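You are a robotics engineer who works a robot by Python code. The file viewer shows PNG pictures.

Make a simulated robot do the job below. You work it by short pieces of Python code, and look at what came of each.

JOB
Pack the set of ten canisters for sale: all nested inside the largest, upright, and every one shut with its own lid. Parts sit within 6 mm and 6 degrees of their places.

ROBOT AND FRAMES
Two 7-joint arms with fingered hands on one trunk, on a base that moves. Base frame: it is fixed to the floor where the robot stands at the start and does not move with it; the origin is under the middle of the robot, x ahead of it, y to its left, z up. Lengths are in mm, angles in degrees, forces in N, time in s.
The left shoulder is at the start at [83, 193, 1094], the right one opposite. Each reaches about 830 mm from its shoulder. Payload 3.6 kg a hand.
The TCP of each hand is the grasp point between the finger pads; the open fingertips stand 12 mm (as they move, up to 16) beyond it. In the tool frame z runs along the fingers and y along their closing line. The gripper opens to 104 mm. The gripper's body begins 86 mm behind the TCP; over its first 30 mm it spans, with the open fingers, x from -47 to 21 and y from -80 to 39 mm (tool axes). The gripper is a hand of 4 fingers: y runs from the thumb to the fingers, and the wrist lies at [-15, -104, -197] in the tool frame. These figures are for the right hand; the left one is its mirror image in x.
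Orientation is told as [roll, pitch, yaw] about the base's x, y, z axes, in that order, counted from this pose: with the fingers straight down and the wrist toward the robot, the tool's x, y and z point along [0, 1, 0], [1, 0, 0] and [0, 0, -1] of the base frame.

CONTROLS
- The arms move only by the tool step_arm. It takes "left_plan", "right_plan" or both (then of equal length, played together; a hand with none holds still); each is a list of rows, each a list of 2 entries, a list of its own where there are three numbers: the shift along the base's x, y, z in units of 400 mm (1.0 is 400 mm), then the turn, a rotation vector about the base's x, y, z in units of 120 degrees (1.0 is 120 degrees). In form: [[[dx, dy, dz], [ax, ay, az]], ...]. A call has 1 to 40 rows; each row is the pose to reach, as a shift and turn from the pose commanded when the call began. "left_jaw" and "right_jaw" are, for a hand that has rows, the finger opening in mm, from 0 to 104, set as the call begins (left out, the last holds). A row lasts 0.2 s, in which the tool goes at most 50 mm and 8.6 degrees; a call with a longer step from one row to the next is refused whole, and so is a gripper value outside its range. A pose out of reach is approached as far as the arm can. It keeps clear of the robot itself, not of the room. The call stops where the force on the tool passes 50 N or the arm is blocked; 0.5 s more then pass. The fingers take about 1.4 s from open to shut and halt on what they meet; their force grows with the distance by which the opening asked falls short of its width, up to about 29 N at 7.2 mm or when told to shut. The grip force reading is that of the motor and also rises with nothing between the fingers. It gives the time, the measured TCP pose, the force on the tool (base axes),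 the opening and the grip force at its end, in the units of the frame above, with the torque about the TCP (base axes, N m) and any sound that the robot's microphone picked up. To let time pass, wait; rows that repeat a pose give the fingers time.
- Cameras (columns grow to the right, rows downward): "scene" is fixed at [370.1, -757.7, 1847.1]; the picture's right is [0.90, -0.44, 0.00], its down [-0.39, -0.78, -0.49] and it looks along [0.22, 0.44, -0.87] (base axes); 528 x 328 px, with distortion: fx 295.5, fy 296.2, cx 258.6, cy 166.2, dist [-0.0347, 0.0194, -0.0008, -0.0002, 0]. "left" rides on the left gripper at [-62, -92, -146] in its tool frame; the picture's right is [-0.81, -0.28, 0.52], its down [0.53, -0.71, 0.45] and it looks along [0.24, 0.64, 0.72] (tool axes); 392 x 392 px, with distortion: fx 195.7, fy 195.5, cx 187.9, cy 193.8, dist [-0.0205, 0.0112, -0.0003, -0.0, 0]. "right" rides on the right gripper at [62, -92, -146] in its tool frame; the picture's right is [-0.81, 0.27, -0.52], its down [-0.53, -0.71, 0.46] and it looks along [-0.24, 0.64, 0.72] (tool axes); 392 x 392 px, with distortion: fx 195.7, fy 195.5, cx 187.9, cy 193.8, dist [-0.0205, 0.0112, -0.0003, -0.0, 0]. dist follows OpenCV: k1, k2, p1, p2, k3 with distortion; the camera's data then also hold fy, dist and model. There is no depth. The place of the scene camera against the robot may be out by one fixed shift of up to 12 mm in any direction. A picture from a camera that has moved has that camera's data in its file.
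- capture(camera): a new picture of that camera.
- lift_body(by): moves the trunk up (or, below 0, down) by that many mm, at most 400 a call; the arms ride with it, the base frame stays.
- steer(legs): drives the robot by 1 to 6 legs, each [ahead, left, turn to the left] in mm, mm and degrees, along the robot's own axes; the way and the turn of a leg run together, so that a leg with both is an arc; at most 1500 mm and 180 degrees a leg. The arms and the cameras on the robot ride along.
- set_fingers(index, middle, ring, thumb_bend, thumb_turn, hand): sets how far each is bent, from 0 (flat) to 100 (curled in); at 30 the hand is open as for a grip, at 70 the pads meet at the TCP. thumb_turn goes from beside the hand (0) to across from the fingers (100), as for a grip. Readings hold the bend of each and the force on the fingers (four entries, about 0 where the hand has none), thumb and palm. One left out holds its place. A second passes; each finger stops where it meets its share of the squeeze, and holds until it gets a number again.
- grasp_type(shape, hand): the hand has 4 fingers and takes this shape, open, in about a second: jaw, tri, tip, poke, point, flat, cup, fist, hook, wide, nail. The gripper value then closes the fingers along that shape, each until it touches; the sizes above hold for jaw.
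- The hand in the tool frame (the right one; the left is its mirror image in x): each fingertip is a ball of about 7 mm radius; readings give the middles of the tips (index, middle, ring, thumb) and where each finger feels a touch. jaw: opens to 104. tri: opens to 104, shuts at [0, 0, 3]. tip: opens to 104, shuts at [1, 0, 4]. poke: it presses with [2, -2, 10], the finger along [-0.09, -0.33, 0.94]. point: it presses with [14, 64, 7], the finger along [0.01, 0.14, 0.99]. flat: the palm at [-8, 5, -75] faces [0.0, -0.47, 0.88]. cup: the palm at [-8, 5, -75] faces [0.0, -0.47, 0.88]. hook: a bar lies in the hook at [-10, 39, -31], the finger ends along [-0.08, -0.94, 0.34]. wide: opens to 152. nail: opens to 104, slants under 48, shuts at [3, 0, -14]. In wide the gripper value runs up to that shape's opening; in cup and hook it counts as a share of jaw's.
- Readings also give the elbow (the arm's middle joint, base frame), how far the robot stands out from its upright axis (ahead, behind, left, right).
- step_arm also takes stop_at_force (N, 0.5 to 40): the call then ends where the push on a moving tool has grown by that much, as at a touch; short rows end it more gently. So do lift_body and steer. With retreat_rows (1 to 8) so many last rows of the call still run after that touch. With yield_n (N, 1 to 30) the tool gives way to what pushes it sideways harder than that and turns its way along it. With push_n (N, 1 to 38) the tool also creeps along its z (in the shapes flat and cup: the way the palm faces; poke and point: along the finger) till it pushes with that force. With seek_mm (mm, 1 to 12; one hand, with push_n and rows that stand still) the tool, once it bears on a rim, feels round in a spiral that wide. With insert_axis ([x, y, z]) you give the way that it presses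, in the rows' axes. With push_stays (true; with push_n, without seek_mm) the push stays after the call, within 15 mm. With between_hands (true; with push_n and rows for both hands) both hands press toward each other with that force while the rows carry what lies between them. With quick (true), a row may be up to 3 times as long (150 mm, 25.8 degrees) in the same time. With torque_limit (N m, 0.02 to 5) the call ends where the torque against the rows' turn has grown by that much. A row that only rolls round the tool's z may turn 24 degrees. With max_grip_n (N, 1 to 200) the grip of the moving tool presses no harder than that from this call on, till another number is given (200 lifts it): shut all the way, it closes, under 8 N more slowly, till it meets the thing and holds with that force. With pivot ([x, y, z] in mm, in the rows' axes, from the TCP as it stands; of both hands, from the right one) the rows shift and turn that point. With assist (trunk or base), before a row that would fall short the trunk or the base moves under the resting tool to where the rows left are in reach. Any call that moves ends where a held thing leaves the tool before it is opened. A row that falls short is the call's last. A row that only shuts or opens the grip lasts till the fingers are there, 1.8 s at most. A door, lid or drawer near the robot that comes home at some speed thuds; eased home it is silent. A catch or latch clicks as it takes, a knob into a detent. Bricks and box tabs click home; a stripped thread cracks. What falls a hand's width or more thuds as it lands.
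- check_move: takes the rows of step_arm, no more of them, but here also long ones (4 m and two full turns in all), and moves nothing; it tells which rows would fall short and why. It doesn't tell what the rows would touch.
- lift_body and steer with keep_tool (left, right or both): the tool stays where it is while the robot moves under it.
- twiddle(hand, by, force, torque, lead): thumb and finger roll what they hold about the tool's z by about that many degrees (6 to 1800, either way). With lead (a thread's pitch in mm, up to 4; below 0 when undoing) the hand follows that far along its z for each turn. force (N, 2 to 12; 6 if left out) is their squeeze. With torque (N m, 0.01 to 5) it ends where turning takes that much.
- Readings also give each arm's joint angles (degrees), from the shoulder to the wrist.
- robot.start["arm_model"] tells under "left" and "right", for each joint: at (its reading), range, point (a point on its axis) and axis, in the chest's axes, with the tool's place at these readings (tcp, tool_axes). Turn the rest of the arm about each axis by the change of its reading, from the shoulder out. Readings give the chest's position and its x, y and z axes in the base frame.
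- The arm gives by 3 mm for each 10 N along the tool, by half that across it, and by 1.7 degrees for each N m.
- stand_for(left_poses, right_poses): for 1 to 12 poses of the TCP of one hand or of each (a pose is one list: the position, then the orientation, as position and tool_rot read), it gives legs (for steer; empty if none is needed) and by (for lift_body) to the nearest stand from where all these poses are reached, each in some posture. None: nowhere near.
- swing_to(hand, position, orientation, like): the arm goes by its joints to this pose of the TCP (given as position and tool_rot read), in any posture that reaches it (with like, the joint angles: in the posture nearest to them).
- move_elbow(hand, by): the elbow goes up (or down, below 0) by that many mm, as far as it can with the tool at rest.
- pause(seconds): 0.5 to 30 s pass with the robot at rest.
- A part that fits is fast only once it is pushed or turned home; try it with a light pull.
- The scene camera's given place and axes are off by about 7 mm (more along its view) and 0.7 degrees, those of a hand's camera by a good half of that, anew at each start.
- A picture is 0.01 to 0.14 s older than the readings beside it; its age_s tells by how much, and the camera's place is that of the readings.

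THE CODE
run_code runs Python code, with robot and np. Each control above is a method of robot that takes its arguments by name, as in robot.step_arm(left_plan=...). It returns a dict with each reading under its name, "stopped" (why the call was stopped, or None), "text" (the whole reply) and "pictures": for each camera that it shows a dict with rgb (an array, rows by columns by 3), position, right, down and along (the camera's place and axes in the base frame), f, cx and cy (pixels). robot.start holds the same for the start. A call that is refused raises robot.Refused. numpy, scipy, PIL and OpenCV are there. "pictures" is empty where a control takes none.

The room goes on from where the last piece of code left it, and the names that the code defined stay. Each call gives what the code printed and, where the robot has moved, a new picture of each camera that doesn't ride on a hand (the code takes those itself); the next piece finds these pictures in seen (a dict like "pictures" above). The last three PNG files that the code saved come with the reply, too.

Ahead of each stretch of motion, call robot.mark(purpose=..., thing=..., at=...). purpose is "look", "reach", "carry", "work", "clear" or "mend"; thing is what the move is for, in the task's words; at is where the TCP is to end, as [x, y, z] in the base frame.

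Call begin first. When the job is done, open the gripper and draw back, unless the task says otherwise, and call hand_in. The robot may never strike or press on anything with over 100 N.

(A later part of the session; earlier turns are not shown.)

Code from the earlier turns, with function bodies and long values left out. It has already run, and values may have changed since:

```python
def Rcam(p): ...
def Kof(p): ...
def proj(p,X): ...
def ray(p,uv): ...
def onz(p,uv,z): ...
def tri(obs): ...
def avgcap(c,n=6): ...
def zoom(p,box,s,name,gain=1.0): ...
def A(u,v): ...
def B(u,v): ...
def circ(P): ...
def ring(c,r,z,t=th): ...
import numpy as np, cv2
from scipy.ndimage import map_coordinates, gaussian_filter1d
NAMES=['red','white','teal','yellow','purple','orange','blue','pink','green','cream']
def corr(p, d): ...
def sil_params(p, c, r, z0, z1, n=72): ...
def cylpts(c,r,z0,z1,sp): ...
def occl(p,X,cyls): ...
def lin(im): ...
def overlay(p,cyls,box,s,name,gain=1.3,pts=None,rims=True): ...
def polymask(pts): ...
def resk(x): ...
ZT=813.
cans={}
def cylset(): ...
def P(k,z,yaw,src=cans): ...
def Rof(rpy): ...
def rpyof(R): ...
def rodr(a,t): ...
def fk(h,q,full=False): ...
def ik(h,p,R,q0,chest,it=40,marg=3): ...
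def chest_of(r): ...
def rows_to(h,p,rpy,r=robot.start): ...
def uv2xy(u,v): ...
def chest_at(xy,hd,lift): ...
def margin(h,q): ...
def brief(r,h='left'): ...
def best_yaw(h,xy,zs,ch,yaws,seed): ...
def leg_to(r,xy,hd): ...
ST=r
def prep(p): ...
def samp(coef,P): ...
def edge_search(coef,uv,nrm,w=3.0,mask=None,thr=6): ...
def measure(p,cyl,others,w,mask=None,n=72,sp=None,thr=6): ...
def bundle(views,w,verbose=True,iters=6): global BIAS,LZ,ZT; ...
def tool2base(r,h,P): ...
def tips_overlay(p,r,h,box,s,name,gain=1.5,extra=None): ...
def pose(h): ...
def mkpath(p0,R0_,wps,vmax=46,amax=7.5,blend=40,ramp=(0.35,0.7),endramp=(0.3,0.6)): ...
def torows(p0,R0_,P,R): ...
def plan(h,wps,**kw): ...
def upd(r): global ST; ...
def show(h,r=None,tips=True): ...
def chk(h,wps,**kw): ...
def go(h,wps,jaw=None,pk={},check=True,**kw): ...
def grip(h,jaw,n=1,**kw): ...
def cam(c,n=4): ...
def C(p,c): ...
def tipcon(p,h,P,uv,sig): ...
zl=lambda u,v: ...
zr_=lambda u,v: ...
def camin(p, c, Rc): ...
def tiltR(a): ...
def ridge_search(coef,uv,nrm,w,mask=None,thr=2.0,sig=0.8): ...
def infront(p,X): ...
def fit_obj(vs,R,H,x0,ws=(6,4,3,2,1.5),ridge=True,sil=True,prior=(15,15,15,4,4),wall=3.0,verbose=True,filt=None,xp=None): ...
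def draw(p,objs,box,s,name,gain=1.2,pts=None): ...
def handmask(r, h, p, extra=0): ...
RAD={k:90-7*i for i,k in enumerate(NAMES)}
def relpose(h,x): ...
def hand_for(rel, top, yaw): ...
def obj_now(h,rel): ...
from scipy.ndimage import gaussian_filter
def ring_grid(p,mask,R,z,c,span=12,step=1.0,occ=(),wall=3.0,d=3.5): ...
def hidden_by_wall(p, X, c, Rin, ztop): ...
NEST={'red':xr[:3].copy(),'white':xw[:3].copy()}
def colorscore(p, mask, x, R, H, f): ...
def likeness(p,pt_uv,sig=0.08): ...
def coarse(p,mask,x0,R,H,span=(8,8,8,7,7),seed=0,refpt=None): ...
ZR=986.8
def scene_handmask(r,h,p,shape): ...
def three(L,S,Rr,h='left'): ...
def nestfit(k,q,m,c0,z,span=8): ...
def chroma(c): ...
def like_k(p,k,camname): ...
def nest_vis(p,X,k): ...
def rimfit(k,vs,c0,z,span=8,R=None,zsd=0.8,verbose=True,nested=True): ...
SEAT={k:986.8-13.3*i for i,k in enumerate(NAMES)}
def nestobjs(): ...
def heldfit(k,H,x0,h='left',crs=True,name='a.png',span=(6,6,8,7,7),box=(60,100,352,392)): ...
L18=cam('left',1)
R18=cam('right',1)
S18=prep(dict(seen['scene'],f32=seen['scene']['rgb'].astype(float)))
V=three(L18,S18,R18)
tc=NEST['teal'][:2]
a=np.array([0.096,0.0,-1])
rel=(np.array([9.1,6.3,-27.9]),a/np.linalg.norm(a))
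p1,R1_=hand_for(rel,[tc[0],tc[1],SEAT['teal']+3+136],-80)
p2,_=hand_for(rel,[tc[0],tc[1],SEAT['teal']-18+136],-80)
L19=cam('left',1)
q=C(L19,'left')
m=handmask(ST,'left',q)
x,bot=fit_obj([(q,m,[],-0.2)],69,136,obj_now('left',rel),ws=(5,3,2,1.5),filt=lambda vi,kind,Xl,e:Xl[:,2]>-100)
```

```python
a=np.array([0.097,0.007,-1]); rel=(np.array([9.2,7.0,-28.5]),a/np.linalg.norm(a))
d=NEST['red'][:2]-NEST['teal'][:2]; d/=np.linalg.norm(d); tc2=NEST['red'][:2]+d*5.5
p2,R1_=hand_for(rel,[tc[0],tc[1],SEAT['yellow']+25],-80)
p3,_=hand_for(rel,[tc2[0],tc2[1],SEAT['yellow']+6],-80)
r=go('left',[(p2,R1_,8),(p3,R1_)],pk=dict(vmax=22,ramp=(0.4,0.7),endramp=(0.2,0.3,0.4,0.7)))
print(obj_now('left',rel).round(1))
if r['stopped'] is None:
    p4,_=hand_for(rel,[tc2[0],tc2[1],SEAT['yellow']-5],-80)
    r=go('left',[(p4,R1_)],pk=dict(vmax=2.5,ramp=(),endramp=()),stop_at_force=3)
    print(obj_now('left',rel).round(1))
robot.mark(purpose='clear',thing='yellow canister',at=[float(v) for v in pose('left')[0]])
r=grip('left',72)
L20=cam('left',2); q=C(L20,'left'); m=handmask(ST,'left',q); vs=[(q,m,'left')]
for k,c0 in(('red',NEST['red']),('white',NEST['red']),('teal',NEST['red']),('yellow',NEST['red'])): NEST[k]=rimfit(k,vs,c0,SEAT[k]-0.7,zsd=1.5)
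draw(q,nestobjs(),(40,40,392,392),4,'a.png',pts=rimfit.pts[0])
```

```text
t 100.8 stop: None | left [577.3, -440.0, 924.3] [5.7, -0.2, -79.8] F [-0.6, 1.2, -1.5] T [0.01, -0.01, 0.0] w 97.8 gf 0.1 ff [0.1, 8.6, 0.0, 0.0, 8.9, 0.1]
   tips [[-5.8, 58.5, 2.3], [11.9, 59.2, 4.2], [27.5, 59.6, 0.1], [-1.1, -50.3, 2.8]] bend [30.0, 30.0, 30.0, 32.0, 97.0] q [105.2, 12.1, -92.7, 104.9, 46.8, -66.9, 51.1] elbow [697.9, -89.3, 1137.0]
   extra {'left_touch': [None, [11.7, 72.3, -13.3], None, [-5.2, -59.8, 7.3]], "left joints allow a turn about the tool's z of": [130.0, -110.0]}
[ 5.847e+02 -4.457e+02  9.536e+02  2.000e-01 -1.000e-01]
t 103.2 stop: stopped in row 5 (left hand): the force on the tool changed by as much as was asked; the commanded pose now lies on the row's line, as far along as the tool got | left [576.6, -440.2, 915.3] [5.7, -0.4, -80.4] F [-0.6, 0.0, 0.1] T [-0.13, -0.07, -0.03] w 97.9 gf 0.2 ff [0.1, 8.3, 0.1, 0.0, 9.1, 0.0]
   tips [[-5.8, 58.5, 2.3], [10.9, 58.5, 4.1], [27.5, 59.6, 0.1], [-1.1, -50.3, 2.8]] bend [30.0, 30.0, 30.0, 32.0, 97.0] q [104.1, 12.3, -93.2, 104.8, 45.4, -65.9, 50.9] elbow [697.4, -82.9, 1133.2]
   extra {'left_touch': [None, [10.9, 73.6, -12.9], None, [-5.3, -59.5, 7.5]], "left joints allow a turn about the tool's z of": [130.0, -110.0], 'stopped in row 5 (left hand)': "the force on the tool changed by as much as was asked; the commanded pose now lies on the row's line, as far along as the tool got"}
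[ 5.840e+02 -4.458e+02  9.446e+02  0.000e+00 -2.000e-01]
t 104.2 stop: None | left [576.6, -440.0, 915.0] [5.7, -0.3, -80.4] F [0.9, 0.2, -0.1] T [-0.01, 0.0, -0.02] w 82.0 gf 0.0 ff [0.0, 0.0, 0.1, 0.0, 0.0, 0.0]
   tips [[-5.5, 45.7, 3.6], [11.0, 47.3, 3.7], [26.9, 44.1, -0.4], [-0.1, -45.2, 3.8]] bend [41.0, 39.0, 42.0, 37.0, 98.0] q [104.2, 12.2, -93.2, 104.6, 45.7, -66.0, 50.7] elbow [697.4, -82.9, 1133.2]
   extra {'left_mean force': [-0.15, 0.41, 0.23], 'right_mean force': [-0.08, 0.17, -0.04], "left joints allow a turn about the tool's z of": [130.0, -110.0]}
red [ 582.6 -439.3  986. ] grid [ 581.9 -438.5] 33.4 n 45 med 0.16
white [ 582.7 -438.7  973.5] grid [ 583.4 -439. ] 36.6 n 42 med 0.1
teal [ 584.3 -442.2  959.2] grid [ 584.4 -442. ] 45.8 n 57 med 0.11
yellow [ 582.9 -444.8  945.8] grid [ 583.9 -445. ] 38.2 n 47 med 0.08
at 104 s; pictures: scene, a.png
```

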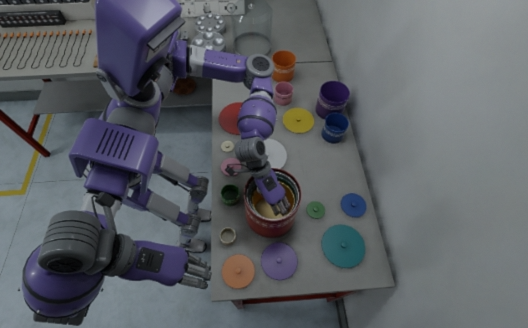

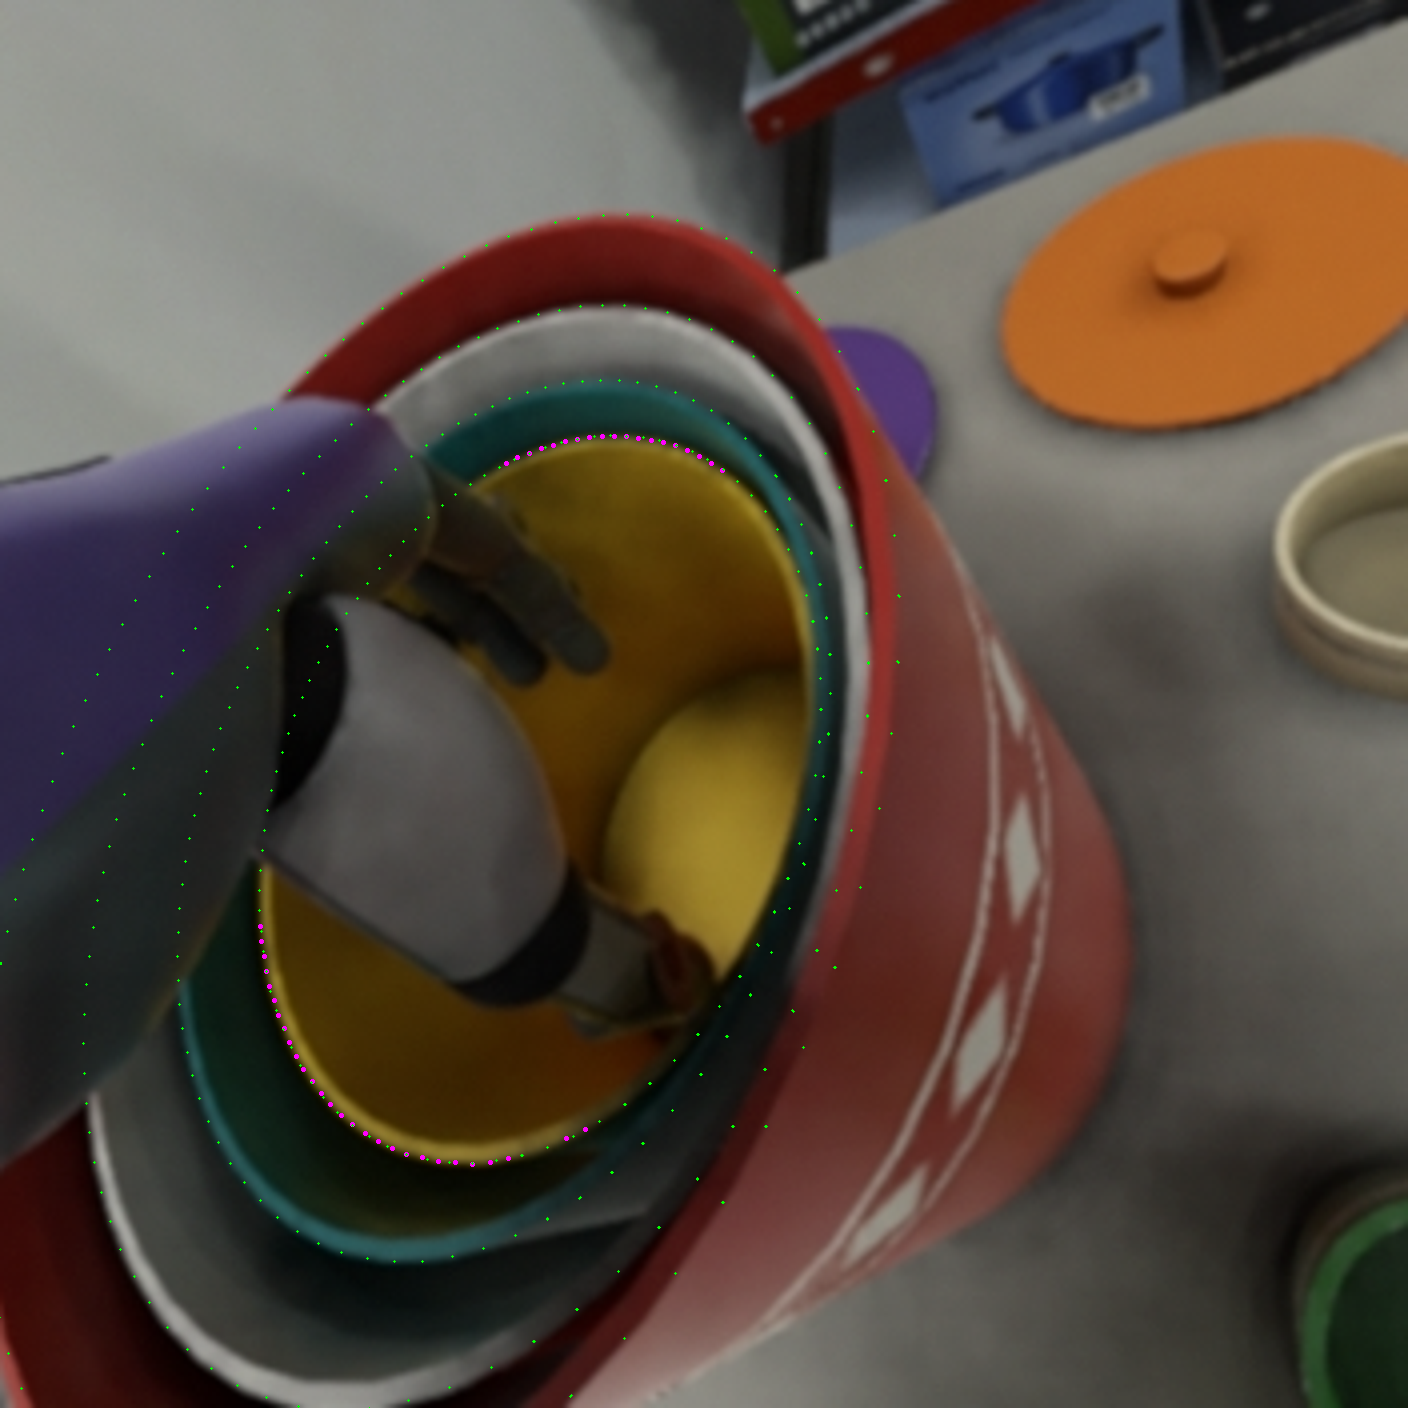

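```python
k='purple'; yaw=-35
c=np.array(cans[k][:2])+[-1.2,-0.5]; tcp=c-(Rof([0,0,yaw])@[9,8,0])[:2]; zr=ZT+cans[k][3]+1.5
robot.mark(purpose='reach',thing='purple canister',at=[float(tcp[0]),float(tcp[1]),float(zr-27)])
p,R=pose('left')
r=go('left',[([p[0]-2,p[1]+2,1042],[0,0,-79],30),([tcp[0]-8,tcp[1],1000],[0,0,yaw],55),([tcp[0],tcp[1],zr+15],[0,0,yaw],10),([tcp[0],tcp[1],zr-27],[0,0,yaw])],jaw=56,pk=dict(vmax=44,endramp=(0.2,0.35,0.55,0.8)))
L21=cam('left'); q=C(L21,'left'); m=handmask(ST,'left',q)
xt,_=fit_obj([(q,m,[],-0.2)],62,119,np.r_[c,zr,0,0],ws=(4,3,2,1.5),prior=(10,10,3,.3,.3)); print(relpose('left',xt))
draw(q,[(xt,62,119)],(60,100,352,392),4,'a.png',pts=fit_obj.pts[0])
```

```text
t 109.1 stop: None | left [1027.5, -115.3, 890.3] [0.0, -0.1, -34.9] F [1.0, 0.0, -1.0] T [-0.01, 0.0, 0.0] w 56.2 gf 0.0 ff [0.0, 0.1, 0.0, 0.0, 0.1, 0.0]
   tips [[-6.4, 35.0, 3.8], [11.2, 35.3, 3.5], [27.6, 36.2, -0.7], [0.4, -35.7, 3.2]] bend [49.0, 48.0, 49.0, 49.0, 100.0] q [96.2, 50.4, -76.5, 59.3, 75.5, -45.5, 7.8] elbow [719.6, 119.5, 1130.1]
   extra {"left joints allow a turn about the tool's z of": [30.0, -90.0]}
top [1039.  -110.9  917.9] tilt [-0.05 -0.09] bottom [1039.2 -111.   798.9] n 91 med 0.23 sd [0.14 0.14 0.25 0.15 0.1 ]
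(array([ 10.17976866,   7.00712005, -27.55192798]), array([-9.37116475e-05, -1.12697927e-05, -9.99999996e-01]))
at 109 s; pictures: scene, a.png
```

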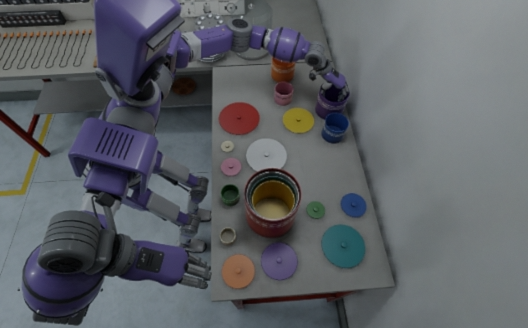

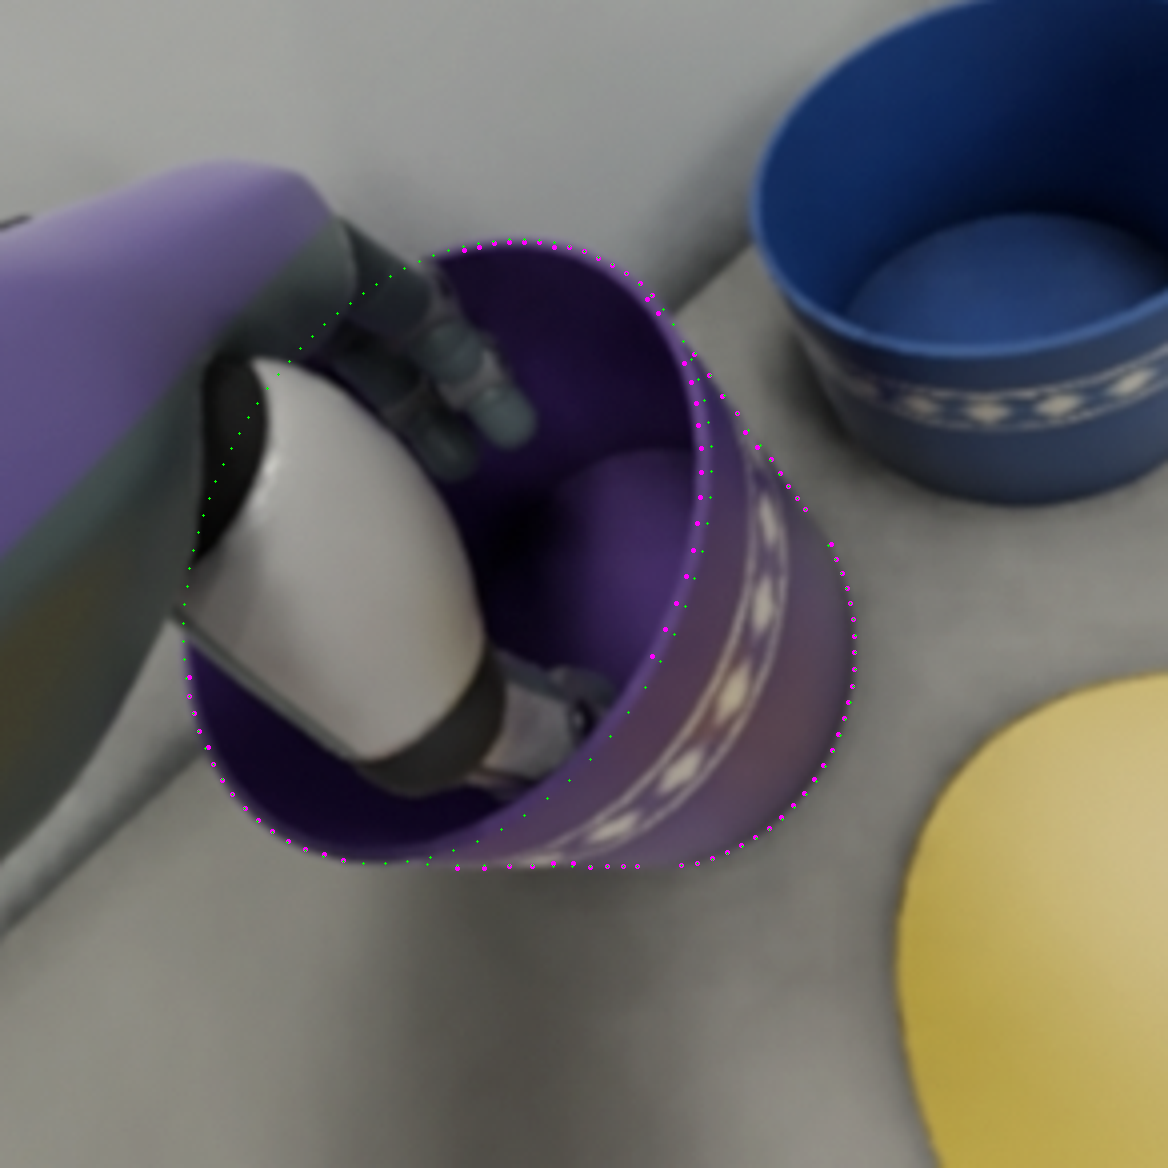

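```python
r=grip('left',104,n=1)
if r['left_finger forces'][4]>8:
    robot.mark(purpose='carry',thing='purple canister',at=[575,-435,905])
    p,R=pose('left')
    r=go('left',[(p+[-3,1,30],None)],pk=dict(vmax=15))
    L=cam('left',1); q=C(L,'left'); m=handmask(ST,'left',q)
    x=coarse(q,m,np.r_[tool2base(ST,'left',[10,12,-28])[0],0,0],62,119,span=(7,7,8,8,8))
    x,bot=fit_obj([(q,m,[],-0.2)],62,119,x,ws=(3,2,1.5)); rel=relpose('left',x); print(rel)
    draw(q,[(x,62,119)],(60,100,352,392),4,'a.png',pts=fit_obj.pts[0])
```

```text
t 114.3 stop: None | left [1027.4, -114.9, 890.3] [0.0, -0.1, -34.9] F [-0.3, -0.3, -0.9] T [-0.02, 0.03, -0.02] w 98.7 gf 0.0 ff [0.1, 25.4, 16.4, 0.1, 40.6, 0.0]
   tips [[-5.5, 58.1, 3.3], [12.4, 58.9, 4.1], [28.4, 59.3, 0.1], [2.4, -37.3, 5.6]] bend [31.0, 30.0, 30.0, 33.0, 97.0] q [96.2, 50.4, -76.5, 59.4, 75.5, -45.6, 7.8] elbow [719.6, 119.5, 1130.1]
   extra {'left_mean force': [0.03, -0.07, -0.76], 'left_touch': [None, [11.8, 71.0, -16.4], [30.8, 66.9, -16.4], [-2.3, -46.0, 4.0]], 'right_mean force': [0.0, -0.12, -0.1], "left joints allow a turn about the tool's z of": [30.0, -90.0]}
t 115.9 stop: None | left [1026.0, -112.8, 920.9] [0.1, -0.1, -34.9] F [-0.3, 0.2, -1.4] T [0.01, 0.03, -0.02] w 98.3 gf 0.1 ff [0.0, 24.6, 15.2, 0.0, 38.5, 0.1]
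   tips [[-5.5, 58.1, 3.3], [11.1, 57.2, 3.9], [26.7, 60.0, 0.0], [2.8, -38.0, 6.5]] bend [31.0, 31.0, 30.0, 33.0, 97.0] q [100.1, 52.8, -78.1, 63.5, 75.8, -48.6, 10.0] elbow [715.3, 131.1, 1146.2]
   extra {'left_touch': [None, [10.7, 71.4, -16.7], [30.1, 66.9, -17.4], [-1.9, -45.9, 4.6]], "left joints allow a turn about the tool's z of": [40.0, -90.0]}
coarse [ 1.0425e+03 -1.1160e+02  9.5000e+02 -3.0000e-01 -8.0000e-01] 43.8
top [1042.6 -111.2  948.9] tilt [-0.38 -0.33] bottom [1043.3 -112.   829.9] n 90 med 0.14 sd [0.15 0.14 0.27 0.15 0.1 ]
(array([ 10.86248596,  12.78888488, -27.98526655]), array([ 0.00383592, -0.00683289, -0.9999693 ]))
at 116 s; pictures: scene, a.png
```

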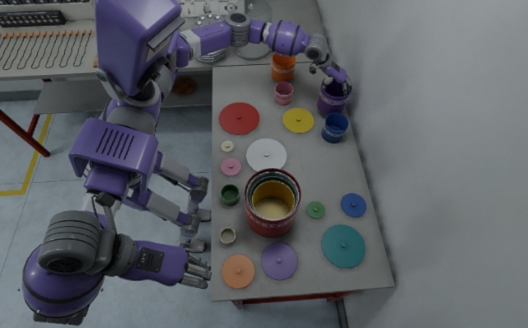

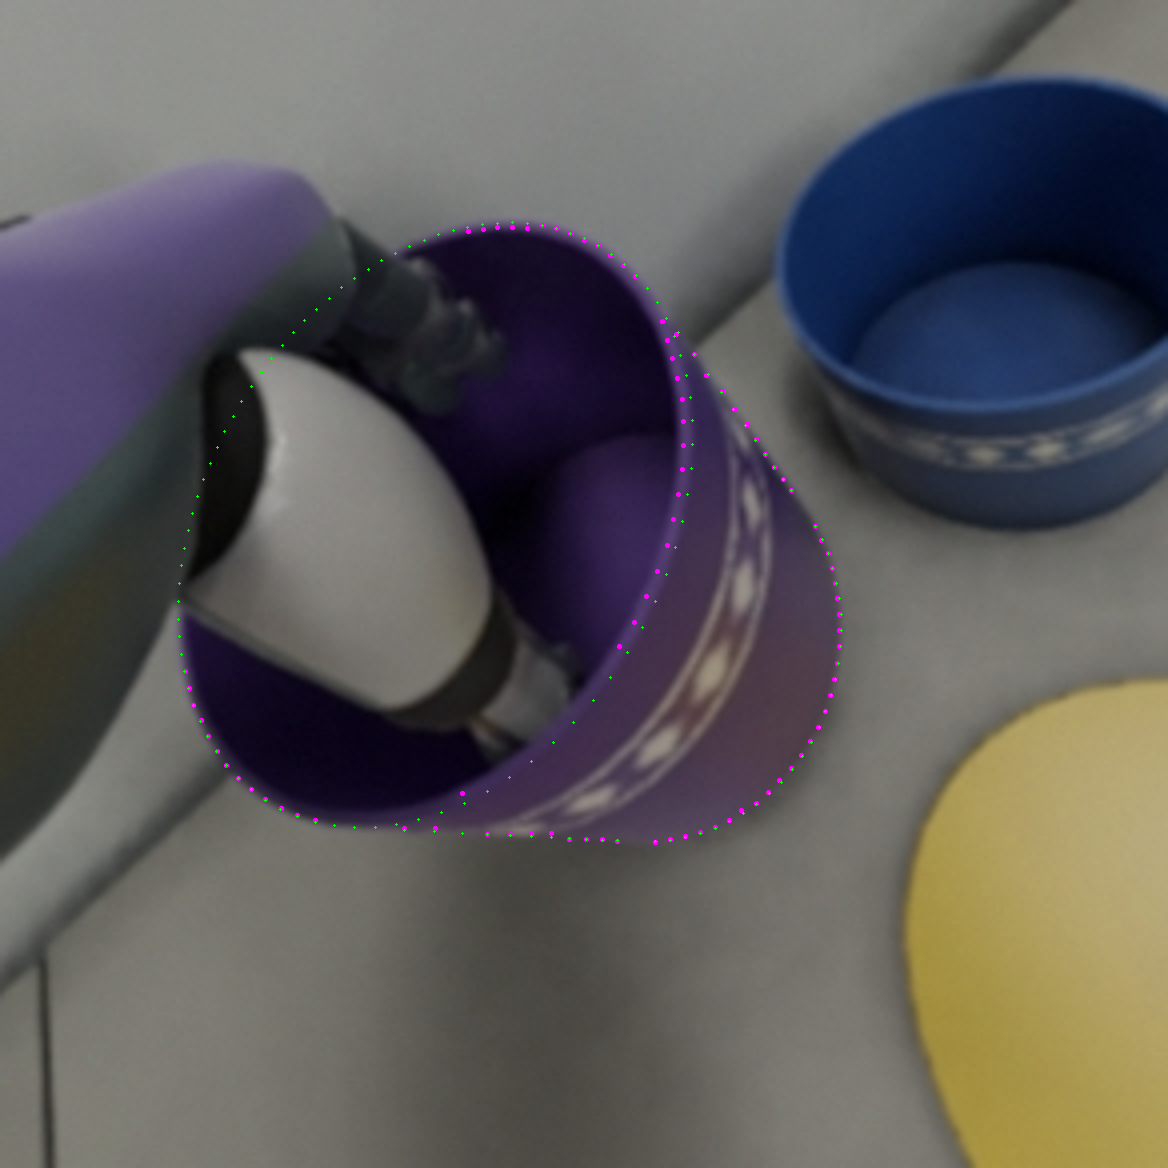

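```python
tc=NEST['yellow'][:2]
pt,Rt=hand_for(rel,[tc[0],tc[1],SEAT['yellow']+10+119],-80)
p,R=pose('left'); zt=ZR+119-28+22
r=go('left',[([p[0]-25,p[1]+5,zt],[0,0,-37],70),([pt[0],pt[1],zt+5],Rt,25),(pt,Rt)],pk=dict(vmax=42,endramp=(0.25,0.5,0.75)))
L22=cam('left',1); q=C(L22,'left'); m=handmask(ST,'left',q)
x,bot=fit_obj([(q,m,[],-0.2)],62,119,obj_now('left',rel),ws=(5,3,2,1.5))
rel=relpose('left',x); print(rel,tc)
draw(q,[(x,62,119)]+nestobjs(),(60,100,352,392),4,'a.png',pts=fit_obj.pts[0])
```

```text
t 120.7 stop: None | left [567.3, -433.1, 1048.8] [0.1, 0.6, -80.1] F [-0.2, 0.2, -1.3] T [0.03, 0.0, -0.01] w 98.7 gf 0.0 ff [0.1, 24.4, 15.6, 0.0, 38.9, 0.0]
   tips [[-5.5, 58.1, 3.3], [11.2, 58.2, 5.3], [28.6, 59.2, 0.3], [1.4, -39.2, 6.4]] bend [31.0, 30.0, 30.0, 33.0, 97.0] q [117.6, 13.8, -81.7, 106.6, 67.6, -72.6, 47.8] elbow [706.5, -81.8, 1205.8]
   extra {'left_touch': [None, [11.1, 70.8, -13.4], [30.8, 67.3, -17.6], [-2.2, -46.0, 5.3]], "left joints allow a turn about the tool's z of": [130.0, -110.0]}
top [ 579.4 -446.1 1077.4] tilt [0.41 0.22] bottom [ 579.  -445.2  958.4] n 80 med 0.2 sd [0.16 0.22 0.3  0.18 0.14]
(array([  9.77398155,  14.56302804, -28.78018627]), array([ 0.00430927, -0.00270399, -0.99998706])) [ 582.92449494 -444.81974837]
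at 121 s; pictures: scene, a.png
```

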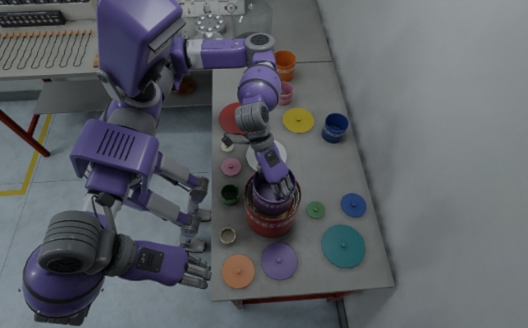

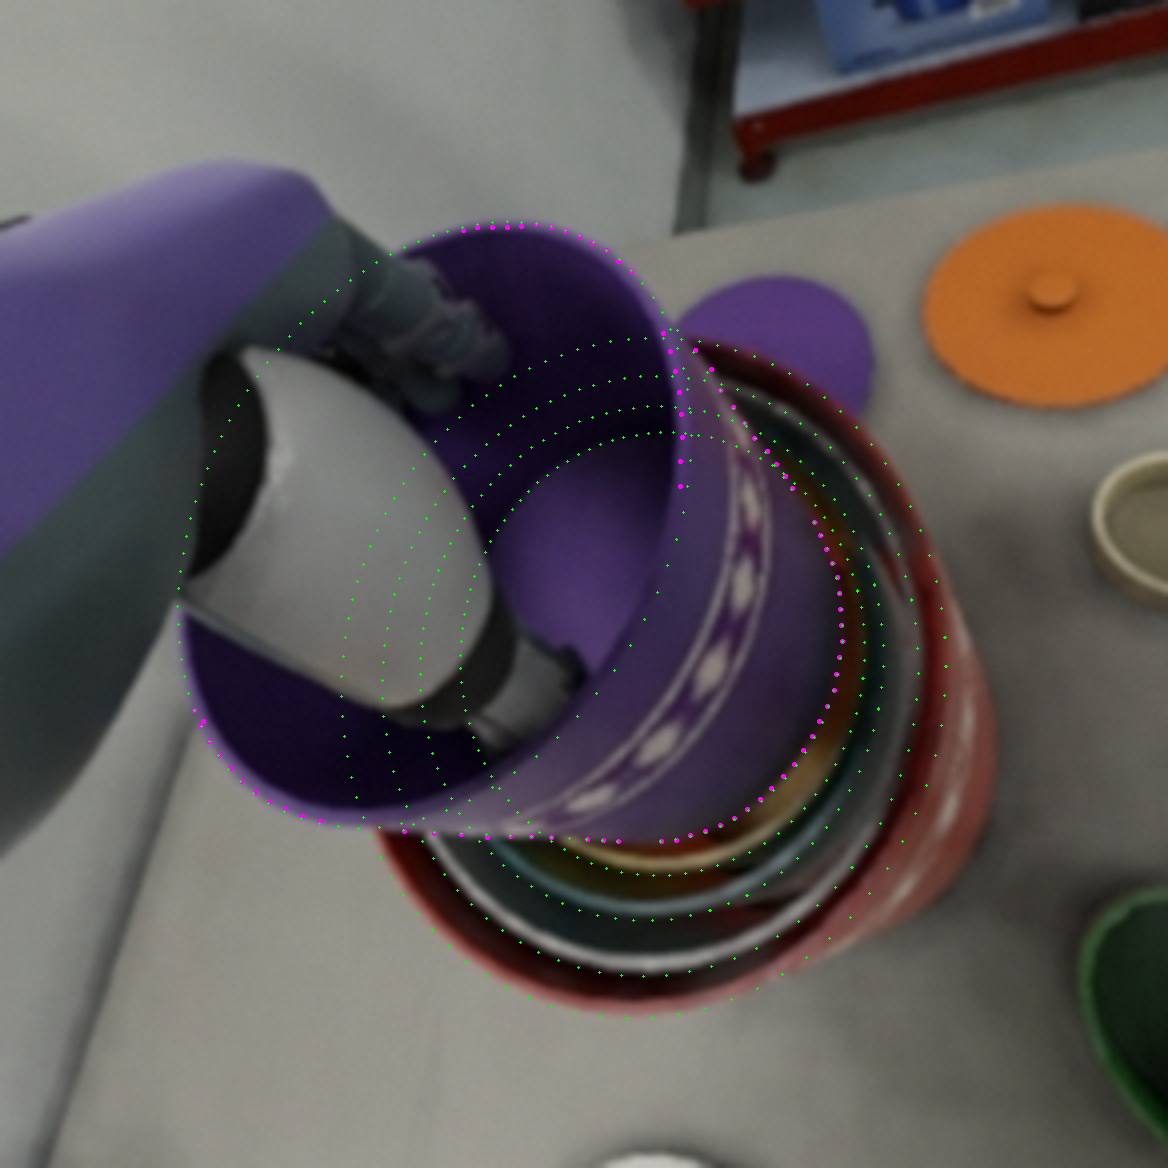

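```python
def objmask(p,x,R,H,grow=3):
    q=camin(p,np.array(x[:3]),tiltR(x[3:])); X=np.r_[ring(np.zeros(2),R+grow,grow),ring(np.zeros(2),R+grow,-H-grow)]; X=X[infront(q,X)]
    m=np.zeros(p['f32'].shape[:2],np.uint8); cv2.fillConvexPoly(m,cv2.convexHull(proj(q,X).round().astype(np.int32)),1); return m>0
def nest_shift(q,m,keys,cn='left',span=5):
    # common shift of the known rims as seen in this picture (bright rim ridges)
    g=gaussian_filter(q['f32'].max(-1),0.5); t=np.linspace(0,2*np.pi,120,endpoint=False); Hh,W=g.shape; data=[]
    for k in keys:
        c=NEST[k]; X=ring(c[:2],RAD[k]-1.3,c[2],t); uv=proj(q,X)
        ok=infront(q,X)&(uv>6).all(1)&(uv[:,0]<W-7)&(uv[:,1]<Hh-7)&nest_vis(q,X,k)
        ok&=~cv2.dilate(m.astype(np.uint8),np.ones((7,7),np.uint8))[np.clip(uv[:,1].astype(int),0,Hh-1),np.clip(uv[:,0].astype(int),0,W-1)].astype(bool)
        data.append((k,t[ok]))
    def sc(d):
        s=0
        for k,tt in data:
            if len(tt)==0: continue
            c=NEST[k]; v=[]
            for dr in(0,-3,3):
                uv=proj(q,ring(c[:2]+d,RAD[k]-1.3+dr,c[2],tt)); v.append(map_coordinates(g,[uv[:,1],uv[:,0]],order=1,mode='nearest'))
            s+=np.clip(np.minimum(v[0]-v[1],v[0]-v[2])/(v[0]+15),-0.15,0.5).sum()
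        return s
    d=np.zeros(2)
    for st,sp in((1,span),(0.25,1)):
        gg=np.arange(-sp,sp+.01,st); b=max((sc(d+[a,e]),a,e) for a in gg for e in gg); d=d+b[1:]
    print('nest shift',d,round(b[0],1),[(k,len(tt)) for k,tt in data]); return d
mm=m|objmask(q,x,62,119)
d=nest_shift(q,mm,['red','white','teal','yellow'])
for k in NEST: nest_shift(q,mm,[k])
draw(q,[(x,62,119)]+[(o[0]+np.r_[d,0,0,0],o[1],o[2]) for o in nestobjs()],(120,150,330,370),6,'a.png',gain=1.6)
```

```text
nest shift [-1.5  -1.25] 21.7 [('red', 63), ('white', 59), ('teal', 40), ('yellow', 3)]
nest shift [ 5.75 -3.25] 1.9 [('red', 63)]
nest shift [-1.   -1.75] 19.7 [('white', 59)]
nest shift [-1.75 -1.5 ] 9.3 [('teal', 40)]
nest shift [ 5.25 -3.  ] 1.3 [('yellow', 3)]
at 121 s; pictures: a.png
```

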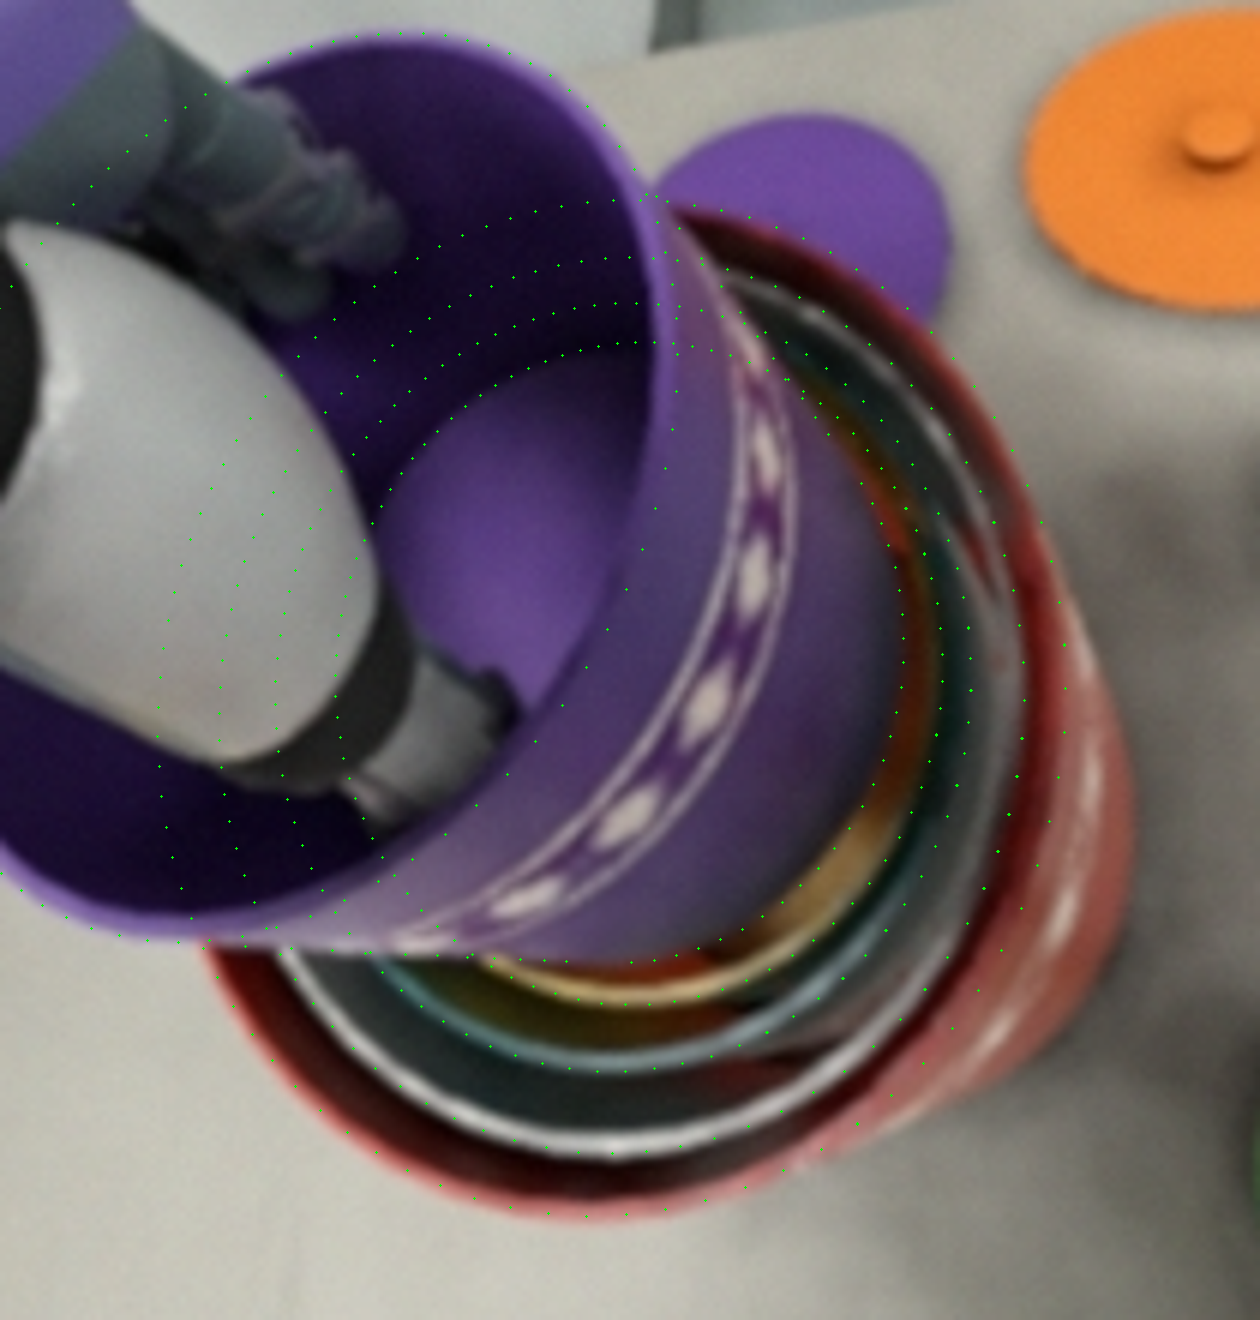

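```python
def insert(k,H,rel,tc,tc2,yaw,parent_z,h='left'):
    p1,R1_=hand_for(rel,[tc[0],tc[1],parent_z+5+H],yaw)
    p2,_=hand_for(rel,[tc[0],tc[1],parent_z-8+H],yaw)
    r=go(h,[(p1,R1_,2),(p2,R1_)],pk=dict(vmax=4.5,ramp=(),endramp=()),stop_at_force=4)
    if r['stopped']: return False
    p2,_=hand_for(rel,[tc[0],tc[1],SEAT[k]+25],yaw); p3,_=hand_for(rel,[tc2[0],tc2[1],SEAT[k]+4],yaw)
    r=go(h,[(p2,R1_,8),(p3,R1_)],pk=dict(vmax=22,ramp=(0.4,0.7),endramp=(0.2,0.4,0.7)))
    if r['stopped']: return False
    p4,_=hand_for(rel,[tc2[0],tc2[1],SEAT[k]-6],yaw)
    r=go(h,[(p4,R1_)],pk=dict(vmax=2.5,ramp=(),endramp=()),stop_at_force=3)
    print(obj_now(h,rel).round(1)); return r['stopped'] is not None
def grip2(h,jaw,d=(0,0,0.3),**kw):
    r=upd(robot.step_arm(**{h+'_plan':[[[float(v)/400 for v in d],[0,0,0]]],h+'_jaw':float(jaw)},**kw)); show(h,r); return r
a=np.array([0.004,-0.004,-1]); rel=(np.array([10.1,14.0,-28.5]),a/np.linalg.norm(a))
tc=np.array([581.8,-445.7]); tc2=tc+np.array([0.17,-0.98])*3
ok=insert('purple',119,rel,tc,tc2,-80,SEAT['yellow'])
if ok:
    robot.mark(purpose='clear',thing='purple canister',at=[float(v) for v in pose('left')[0]])
    r=grip('left',56)
L23=cam('left',2); q=C(L23,'left'); m=handmask(ST,'left',q); vs=[(q,m,'left')]
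N0={k:v.copy() for k,v in NEST.items()}
for k in('red','white','teal','yellow','purple'): NEST[k]=rimfit(k,vs,NEST.get(k,NEST['yellow']),SEAT[k]-0.7,zsd=1.5)
draw(q,nestobjs(),(40,40,392,392),4,'a.png',pts=rimfit.pts.get(0),gain=1.6)
R23=cam('right',2); zoom(R23,(0,40,130,180),8,'b.png',1.5)
```

```text
t 122.2 stop: None | left [569.8, -434.8, 1027.9] [0.3, 0.1, -79.9] F [-0.2, 0.6, -2.3] T [0.03, -0.01, 0.0] w 98.8 gf 0.1 ff [0.0, 23.6, 16.2, 0.0, 38.8, 0.1]
   tips [[-5.5, 58.1, 3.3], [11.3, 58.6, 4.3], [28.6, 59.2, 0.3], [1.4, -38.0, 5.5]] bend [31.0, 30.0, 30.0, 33.0, 97.0] q [115.0, 14.5, -84.1, 107.1, 64.0, -70.0, 48.5] elbow [707.7, -81.8, 1194.2]
   extra {'left_touch': [None, [11.3, 70.5, -15.3], [31.0, 68.0, -17.1], [-2.2, -45.4, 5.4]], "left joints allow a turn about the tool's z of": [130.0, -110.0]}
t 124.5 stop: None | left [571.6, -436.6, 908.2] [0.3, 0.1, -80.0] F [0.4, -0.3, -1.5] T [-0.02, 0.0, 0.0] w 98.8 gf 0.1 ff [0.1, 25.1, 14.0, 0.1, 38.6, 0.1]
   tips [[-5.5, 58.1, 3.3], [11.3, 58.6, 4.3], [28.2, 58.6, -0.6], [1.9, -39.3, 6.3]] bend [31.0, 30.0, 30.0, 33.0, 97.0] q [102.8, 14.1, -92.8, 104.2, 48.5, -61.8, 50.9] elbow [696.9, -75.0, 1127.7]
   extra {'left_touch': [None, [11.5, 71.1, -15.3], [30.8, 67.4, -16.7], [-1.5, -45.9, 5.2]], "left joints allow a turn about the tool's z of": [120.0, -120.0]}
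t 125.5 stop: None | left [569.4, -436.8, 901.8] [-0.1, 0.2, -79.8] F [-0.2, -0.1, 0.7] T [-0.07, -0.07, 0.01] w 98.8 gf 0.0 ff [0.0, 24.9, 15.0, 0.0, 38.7, 0.0]
   tips [[-5.5, 58.1, 3.3], [11.3, 58.6, 4.3], [28.2, 58.6, -0.6], [1.9, -39.3, 6.3]] bend [31.0, 30.0, 30.0, 33.0, 97.0] q [101.9, 14.0, -93.1, 103.7, 48.0, -61.2, 50.7] elbow [698.2, -75.0, 1121.1]
   extra {'left_touch': [None, [11.0, 70.7, -15.5], [31.0, 66.6, -17.1], [-2.2, -46.6, 4.9]], "left joints allow a turn about the tool's z of": [120.0, -120.0]}
[ 5.819e+02 -4.489e+02  9.302e+02 -1.000e-01  3.000e-01]
red [ 581.8 -436.8  986.5] grid [ 581.6 -438.3] 36.1 n 44 med 0.1
white [ 582.4 -438.3  972.9] grid [ 583.2 -438.7] 38.2 n 44 med 0.12
teal [ 584.1 -441.9  958.5] grid [ 584.3 -441.2] 39.7 n 56 med 0.15
yellow [ 582.9 -444.6  945.1] grid [ 583.4 -444.3] 36.0 n 39 med 0.1
purple [ 581.2 -446.9  931.6] grid [ 582.4 -447.1] 27.7 n 41 med 0.09
at 126 s; pictures: scene, a.png, b.png
```

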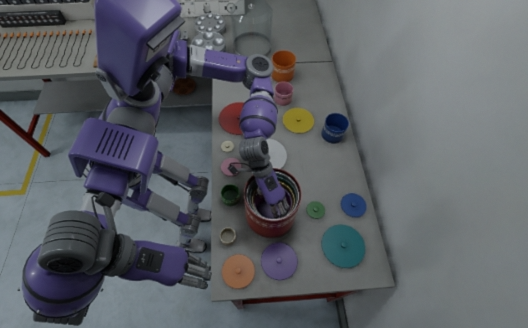

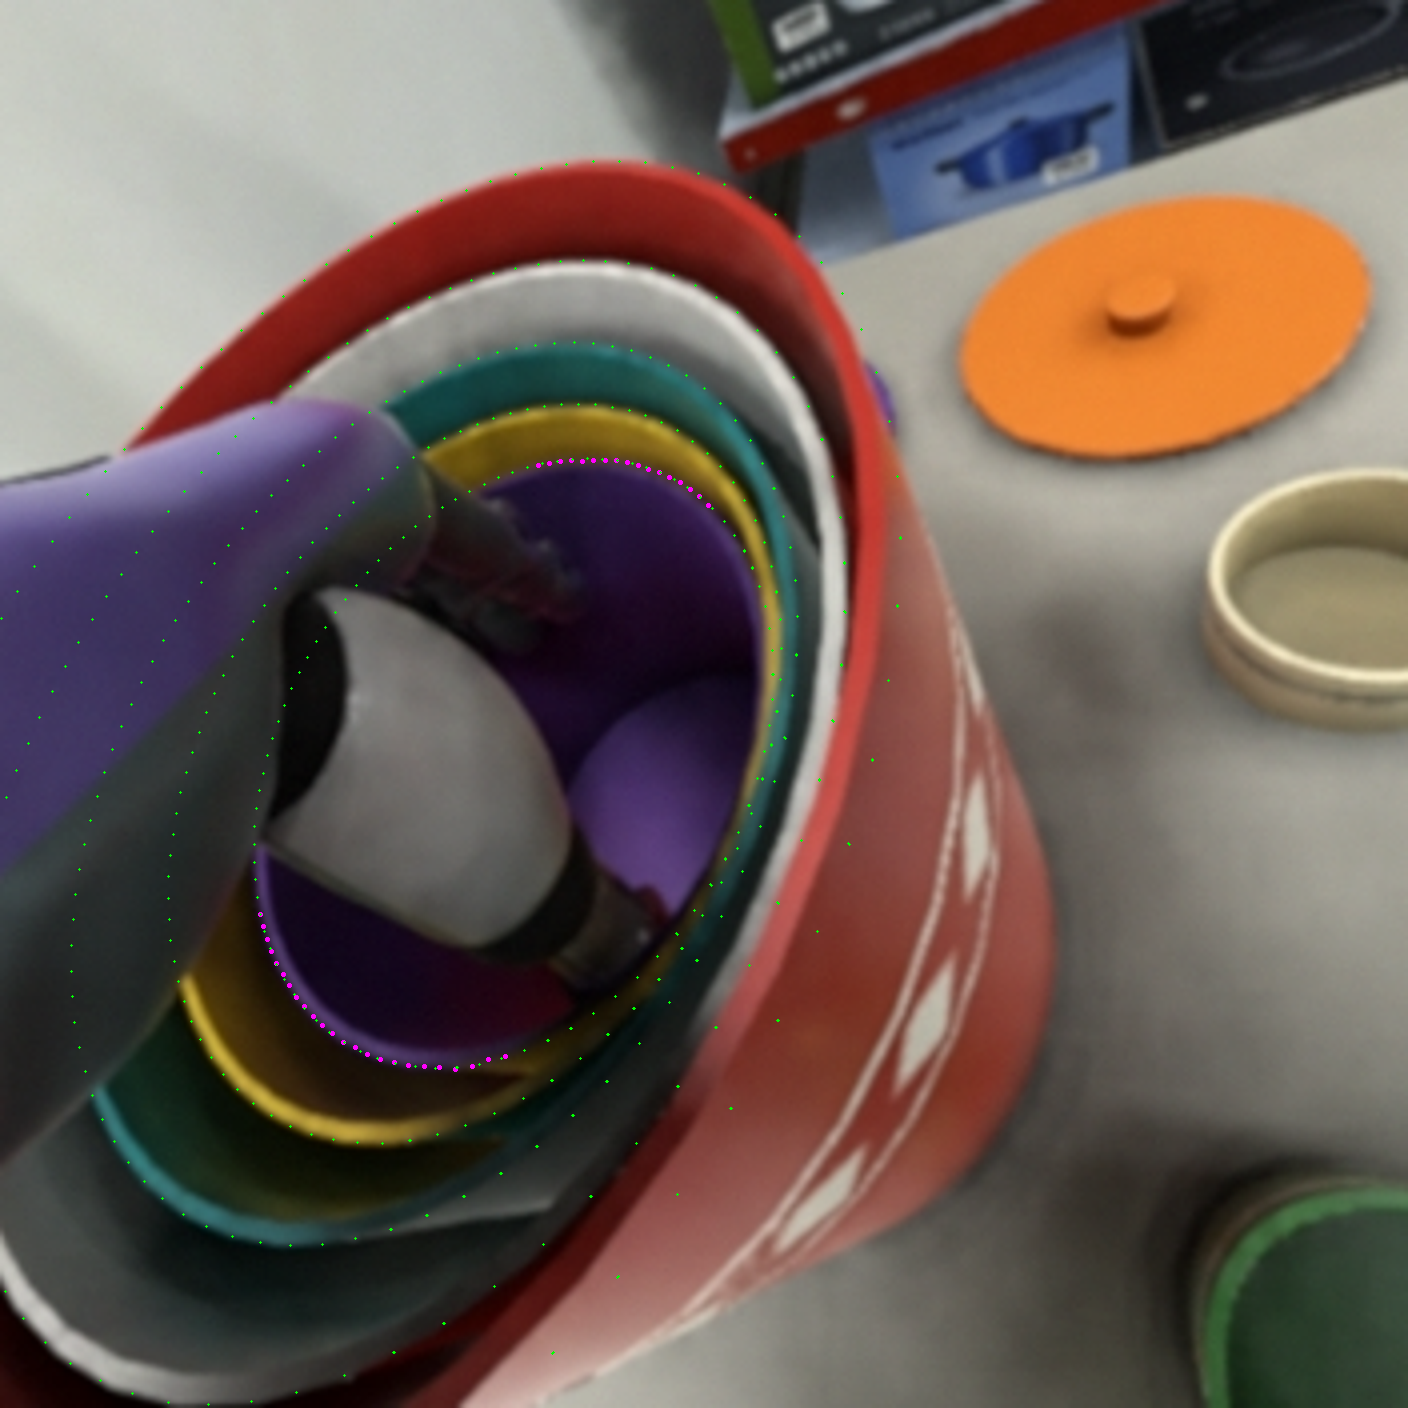

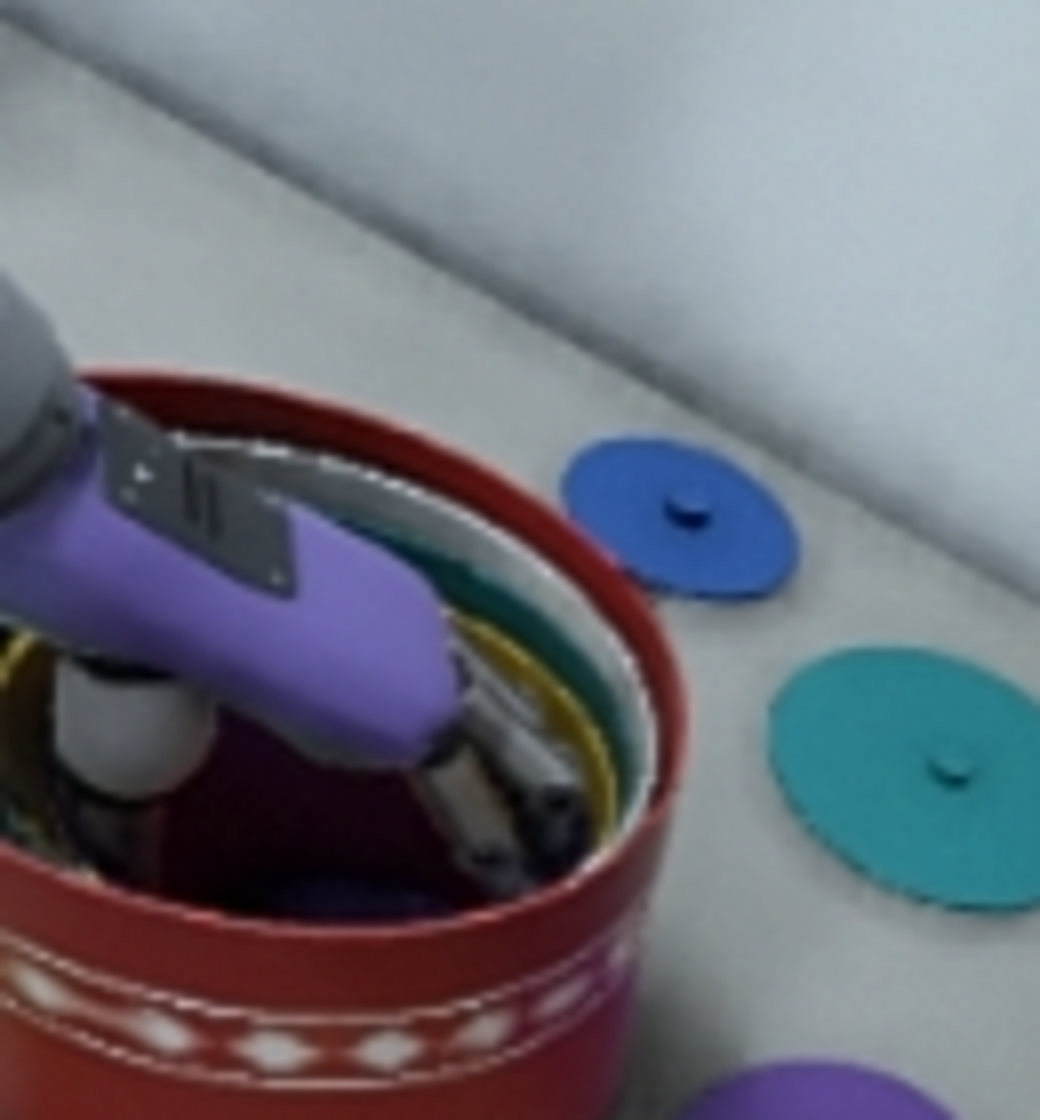

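```python
SEAT={k:986.4-13.7*i for i,k in enumerate(NAMES)}
robot.mark(purpose='clear',thing='purple canister',at=[float(v) for v in pose('left')[0]])
r=grip2('left',54,d=(0,0,1.0))
L23=cam('left',2); q=C(L23,'left'); m=handmask(ST,'left',q); vs=[(q,m,'left')]
NEST['red']=N0['red']
for k in('white','teal','yellow','purple'): NEST[k]=rimfit(k,vs,NEST[k],SEAT[k],zsd=1.0)
draw(q,nestobjs(),(40,40,392,392),4,'a.png',pts=rimfit.pts.get(0),gain=1.6)
R23=cam('right',2); zoom(R23,(0,40,130,180),8,'b.png',1.5)
```

```text
t 126.2 stop: None | left [569.1, -434.6, 902.3] [0.0, -0.1, -80.0] F [0.3, -0.8, 0.4] T [-0.17, -0.07, 0.01] w 71.5 gf 0.0 ff [0.1, 3.0, 0.1, 0.0, 3.8, 0.1]
   tips [[-5.4, 43.5, 3.4], [10.9, 43.6, 3.9], [26.8, 45.3, 0.5], [-0.7, -38.1, 3.4]] bend [41.0, 42.0, 41.0, 43.0, 99.0] q [101.9, 14.3, -93.1, 104.1, 47.6, -61.1, 50.9] elbow [694.8, -75.4, 1120.3]
   extra {'left_touch': [None, [10.8, 65.5, -28.6], None, [-1.3, -52.6, -18.6]], "left joints allow a turn about the tool's z of": [120.0, -120.0]}
white [ 582.7 -440.6  973.6] grid [ 583.4 -441.3] 36.1 n 47 med 0.16
teal [ 584.4 -444.1  959.1] grid [ 584.1 -443.9] 35.9 n 53 med 0.16
yellow [ 582.7 -445.4  945.8] grid [ 582.9 -445.6] 25.6 n 39 med 0.11
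purple [ 580.8 -443.3  932.4] grid [ 582.7 -443.9] 34.8 n 35 med 0.11
at 126 s; pictures: scene, a.png, b.png
```

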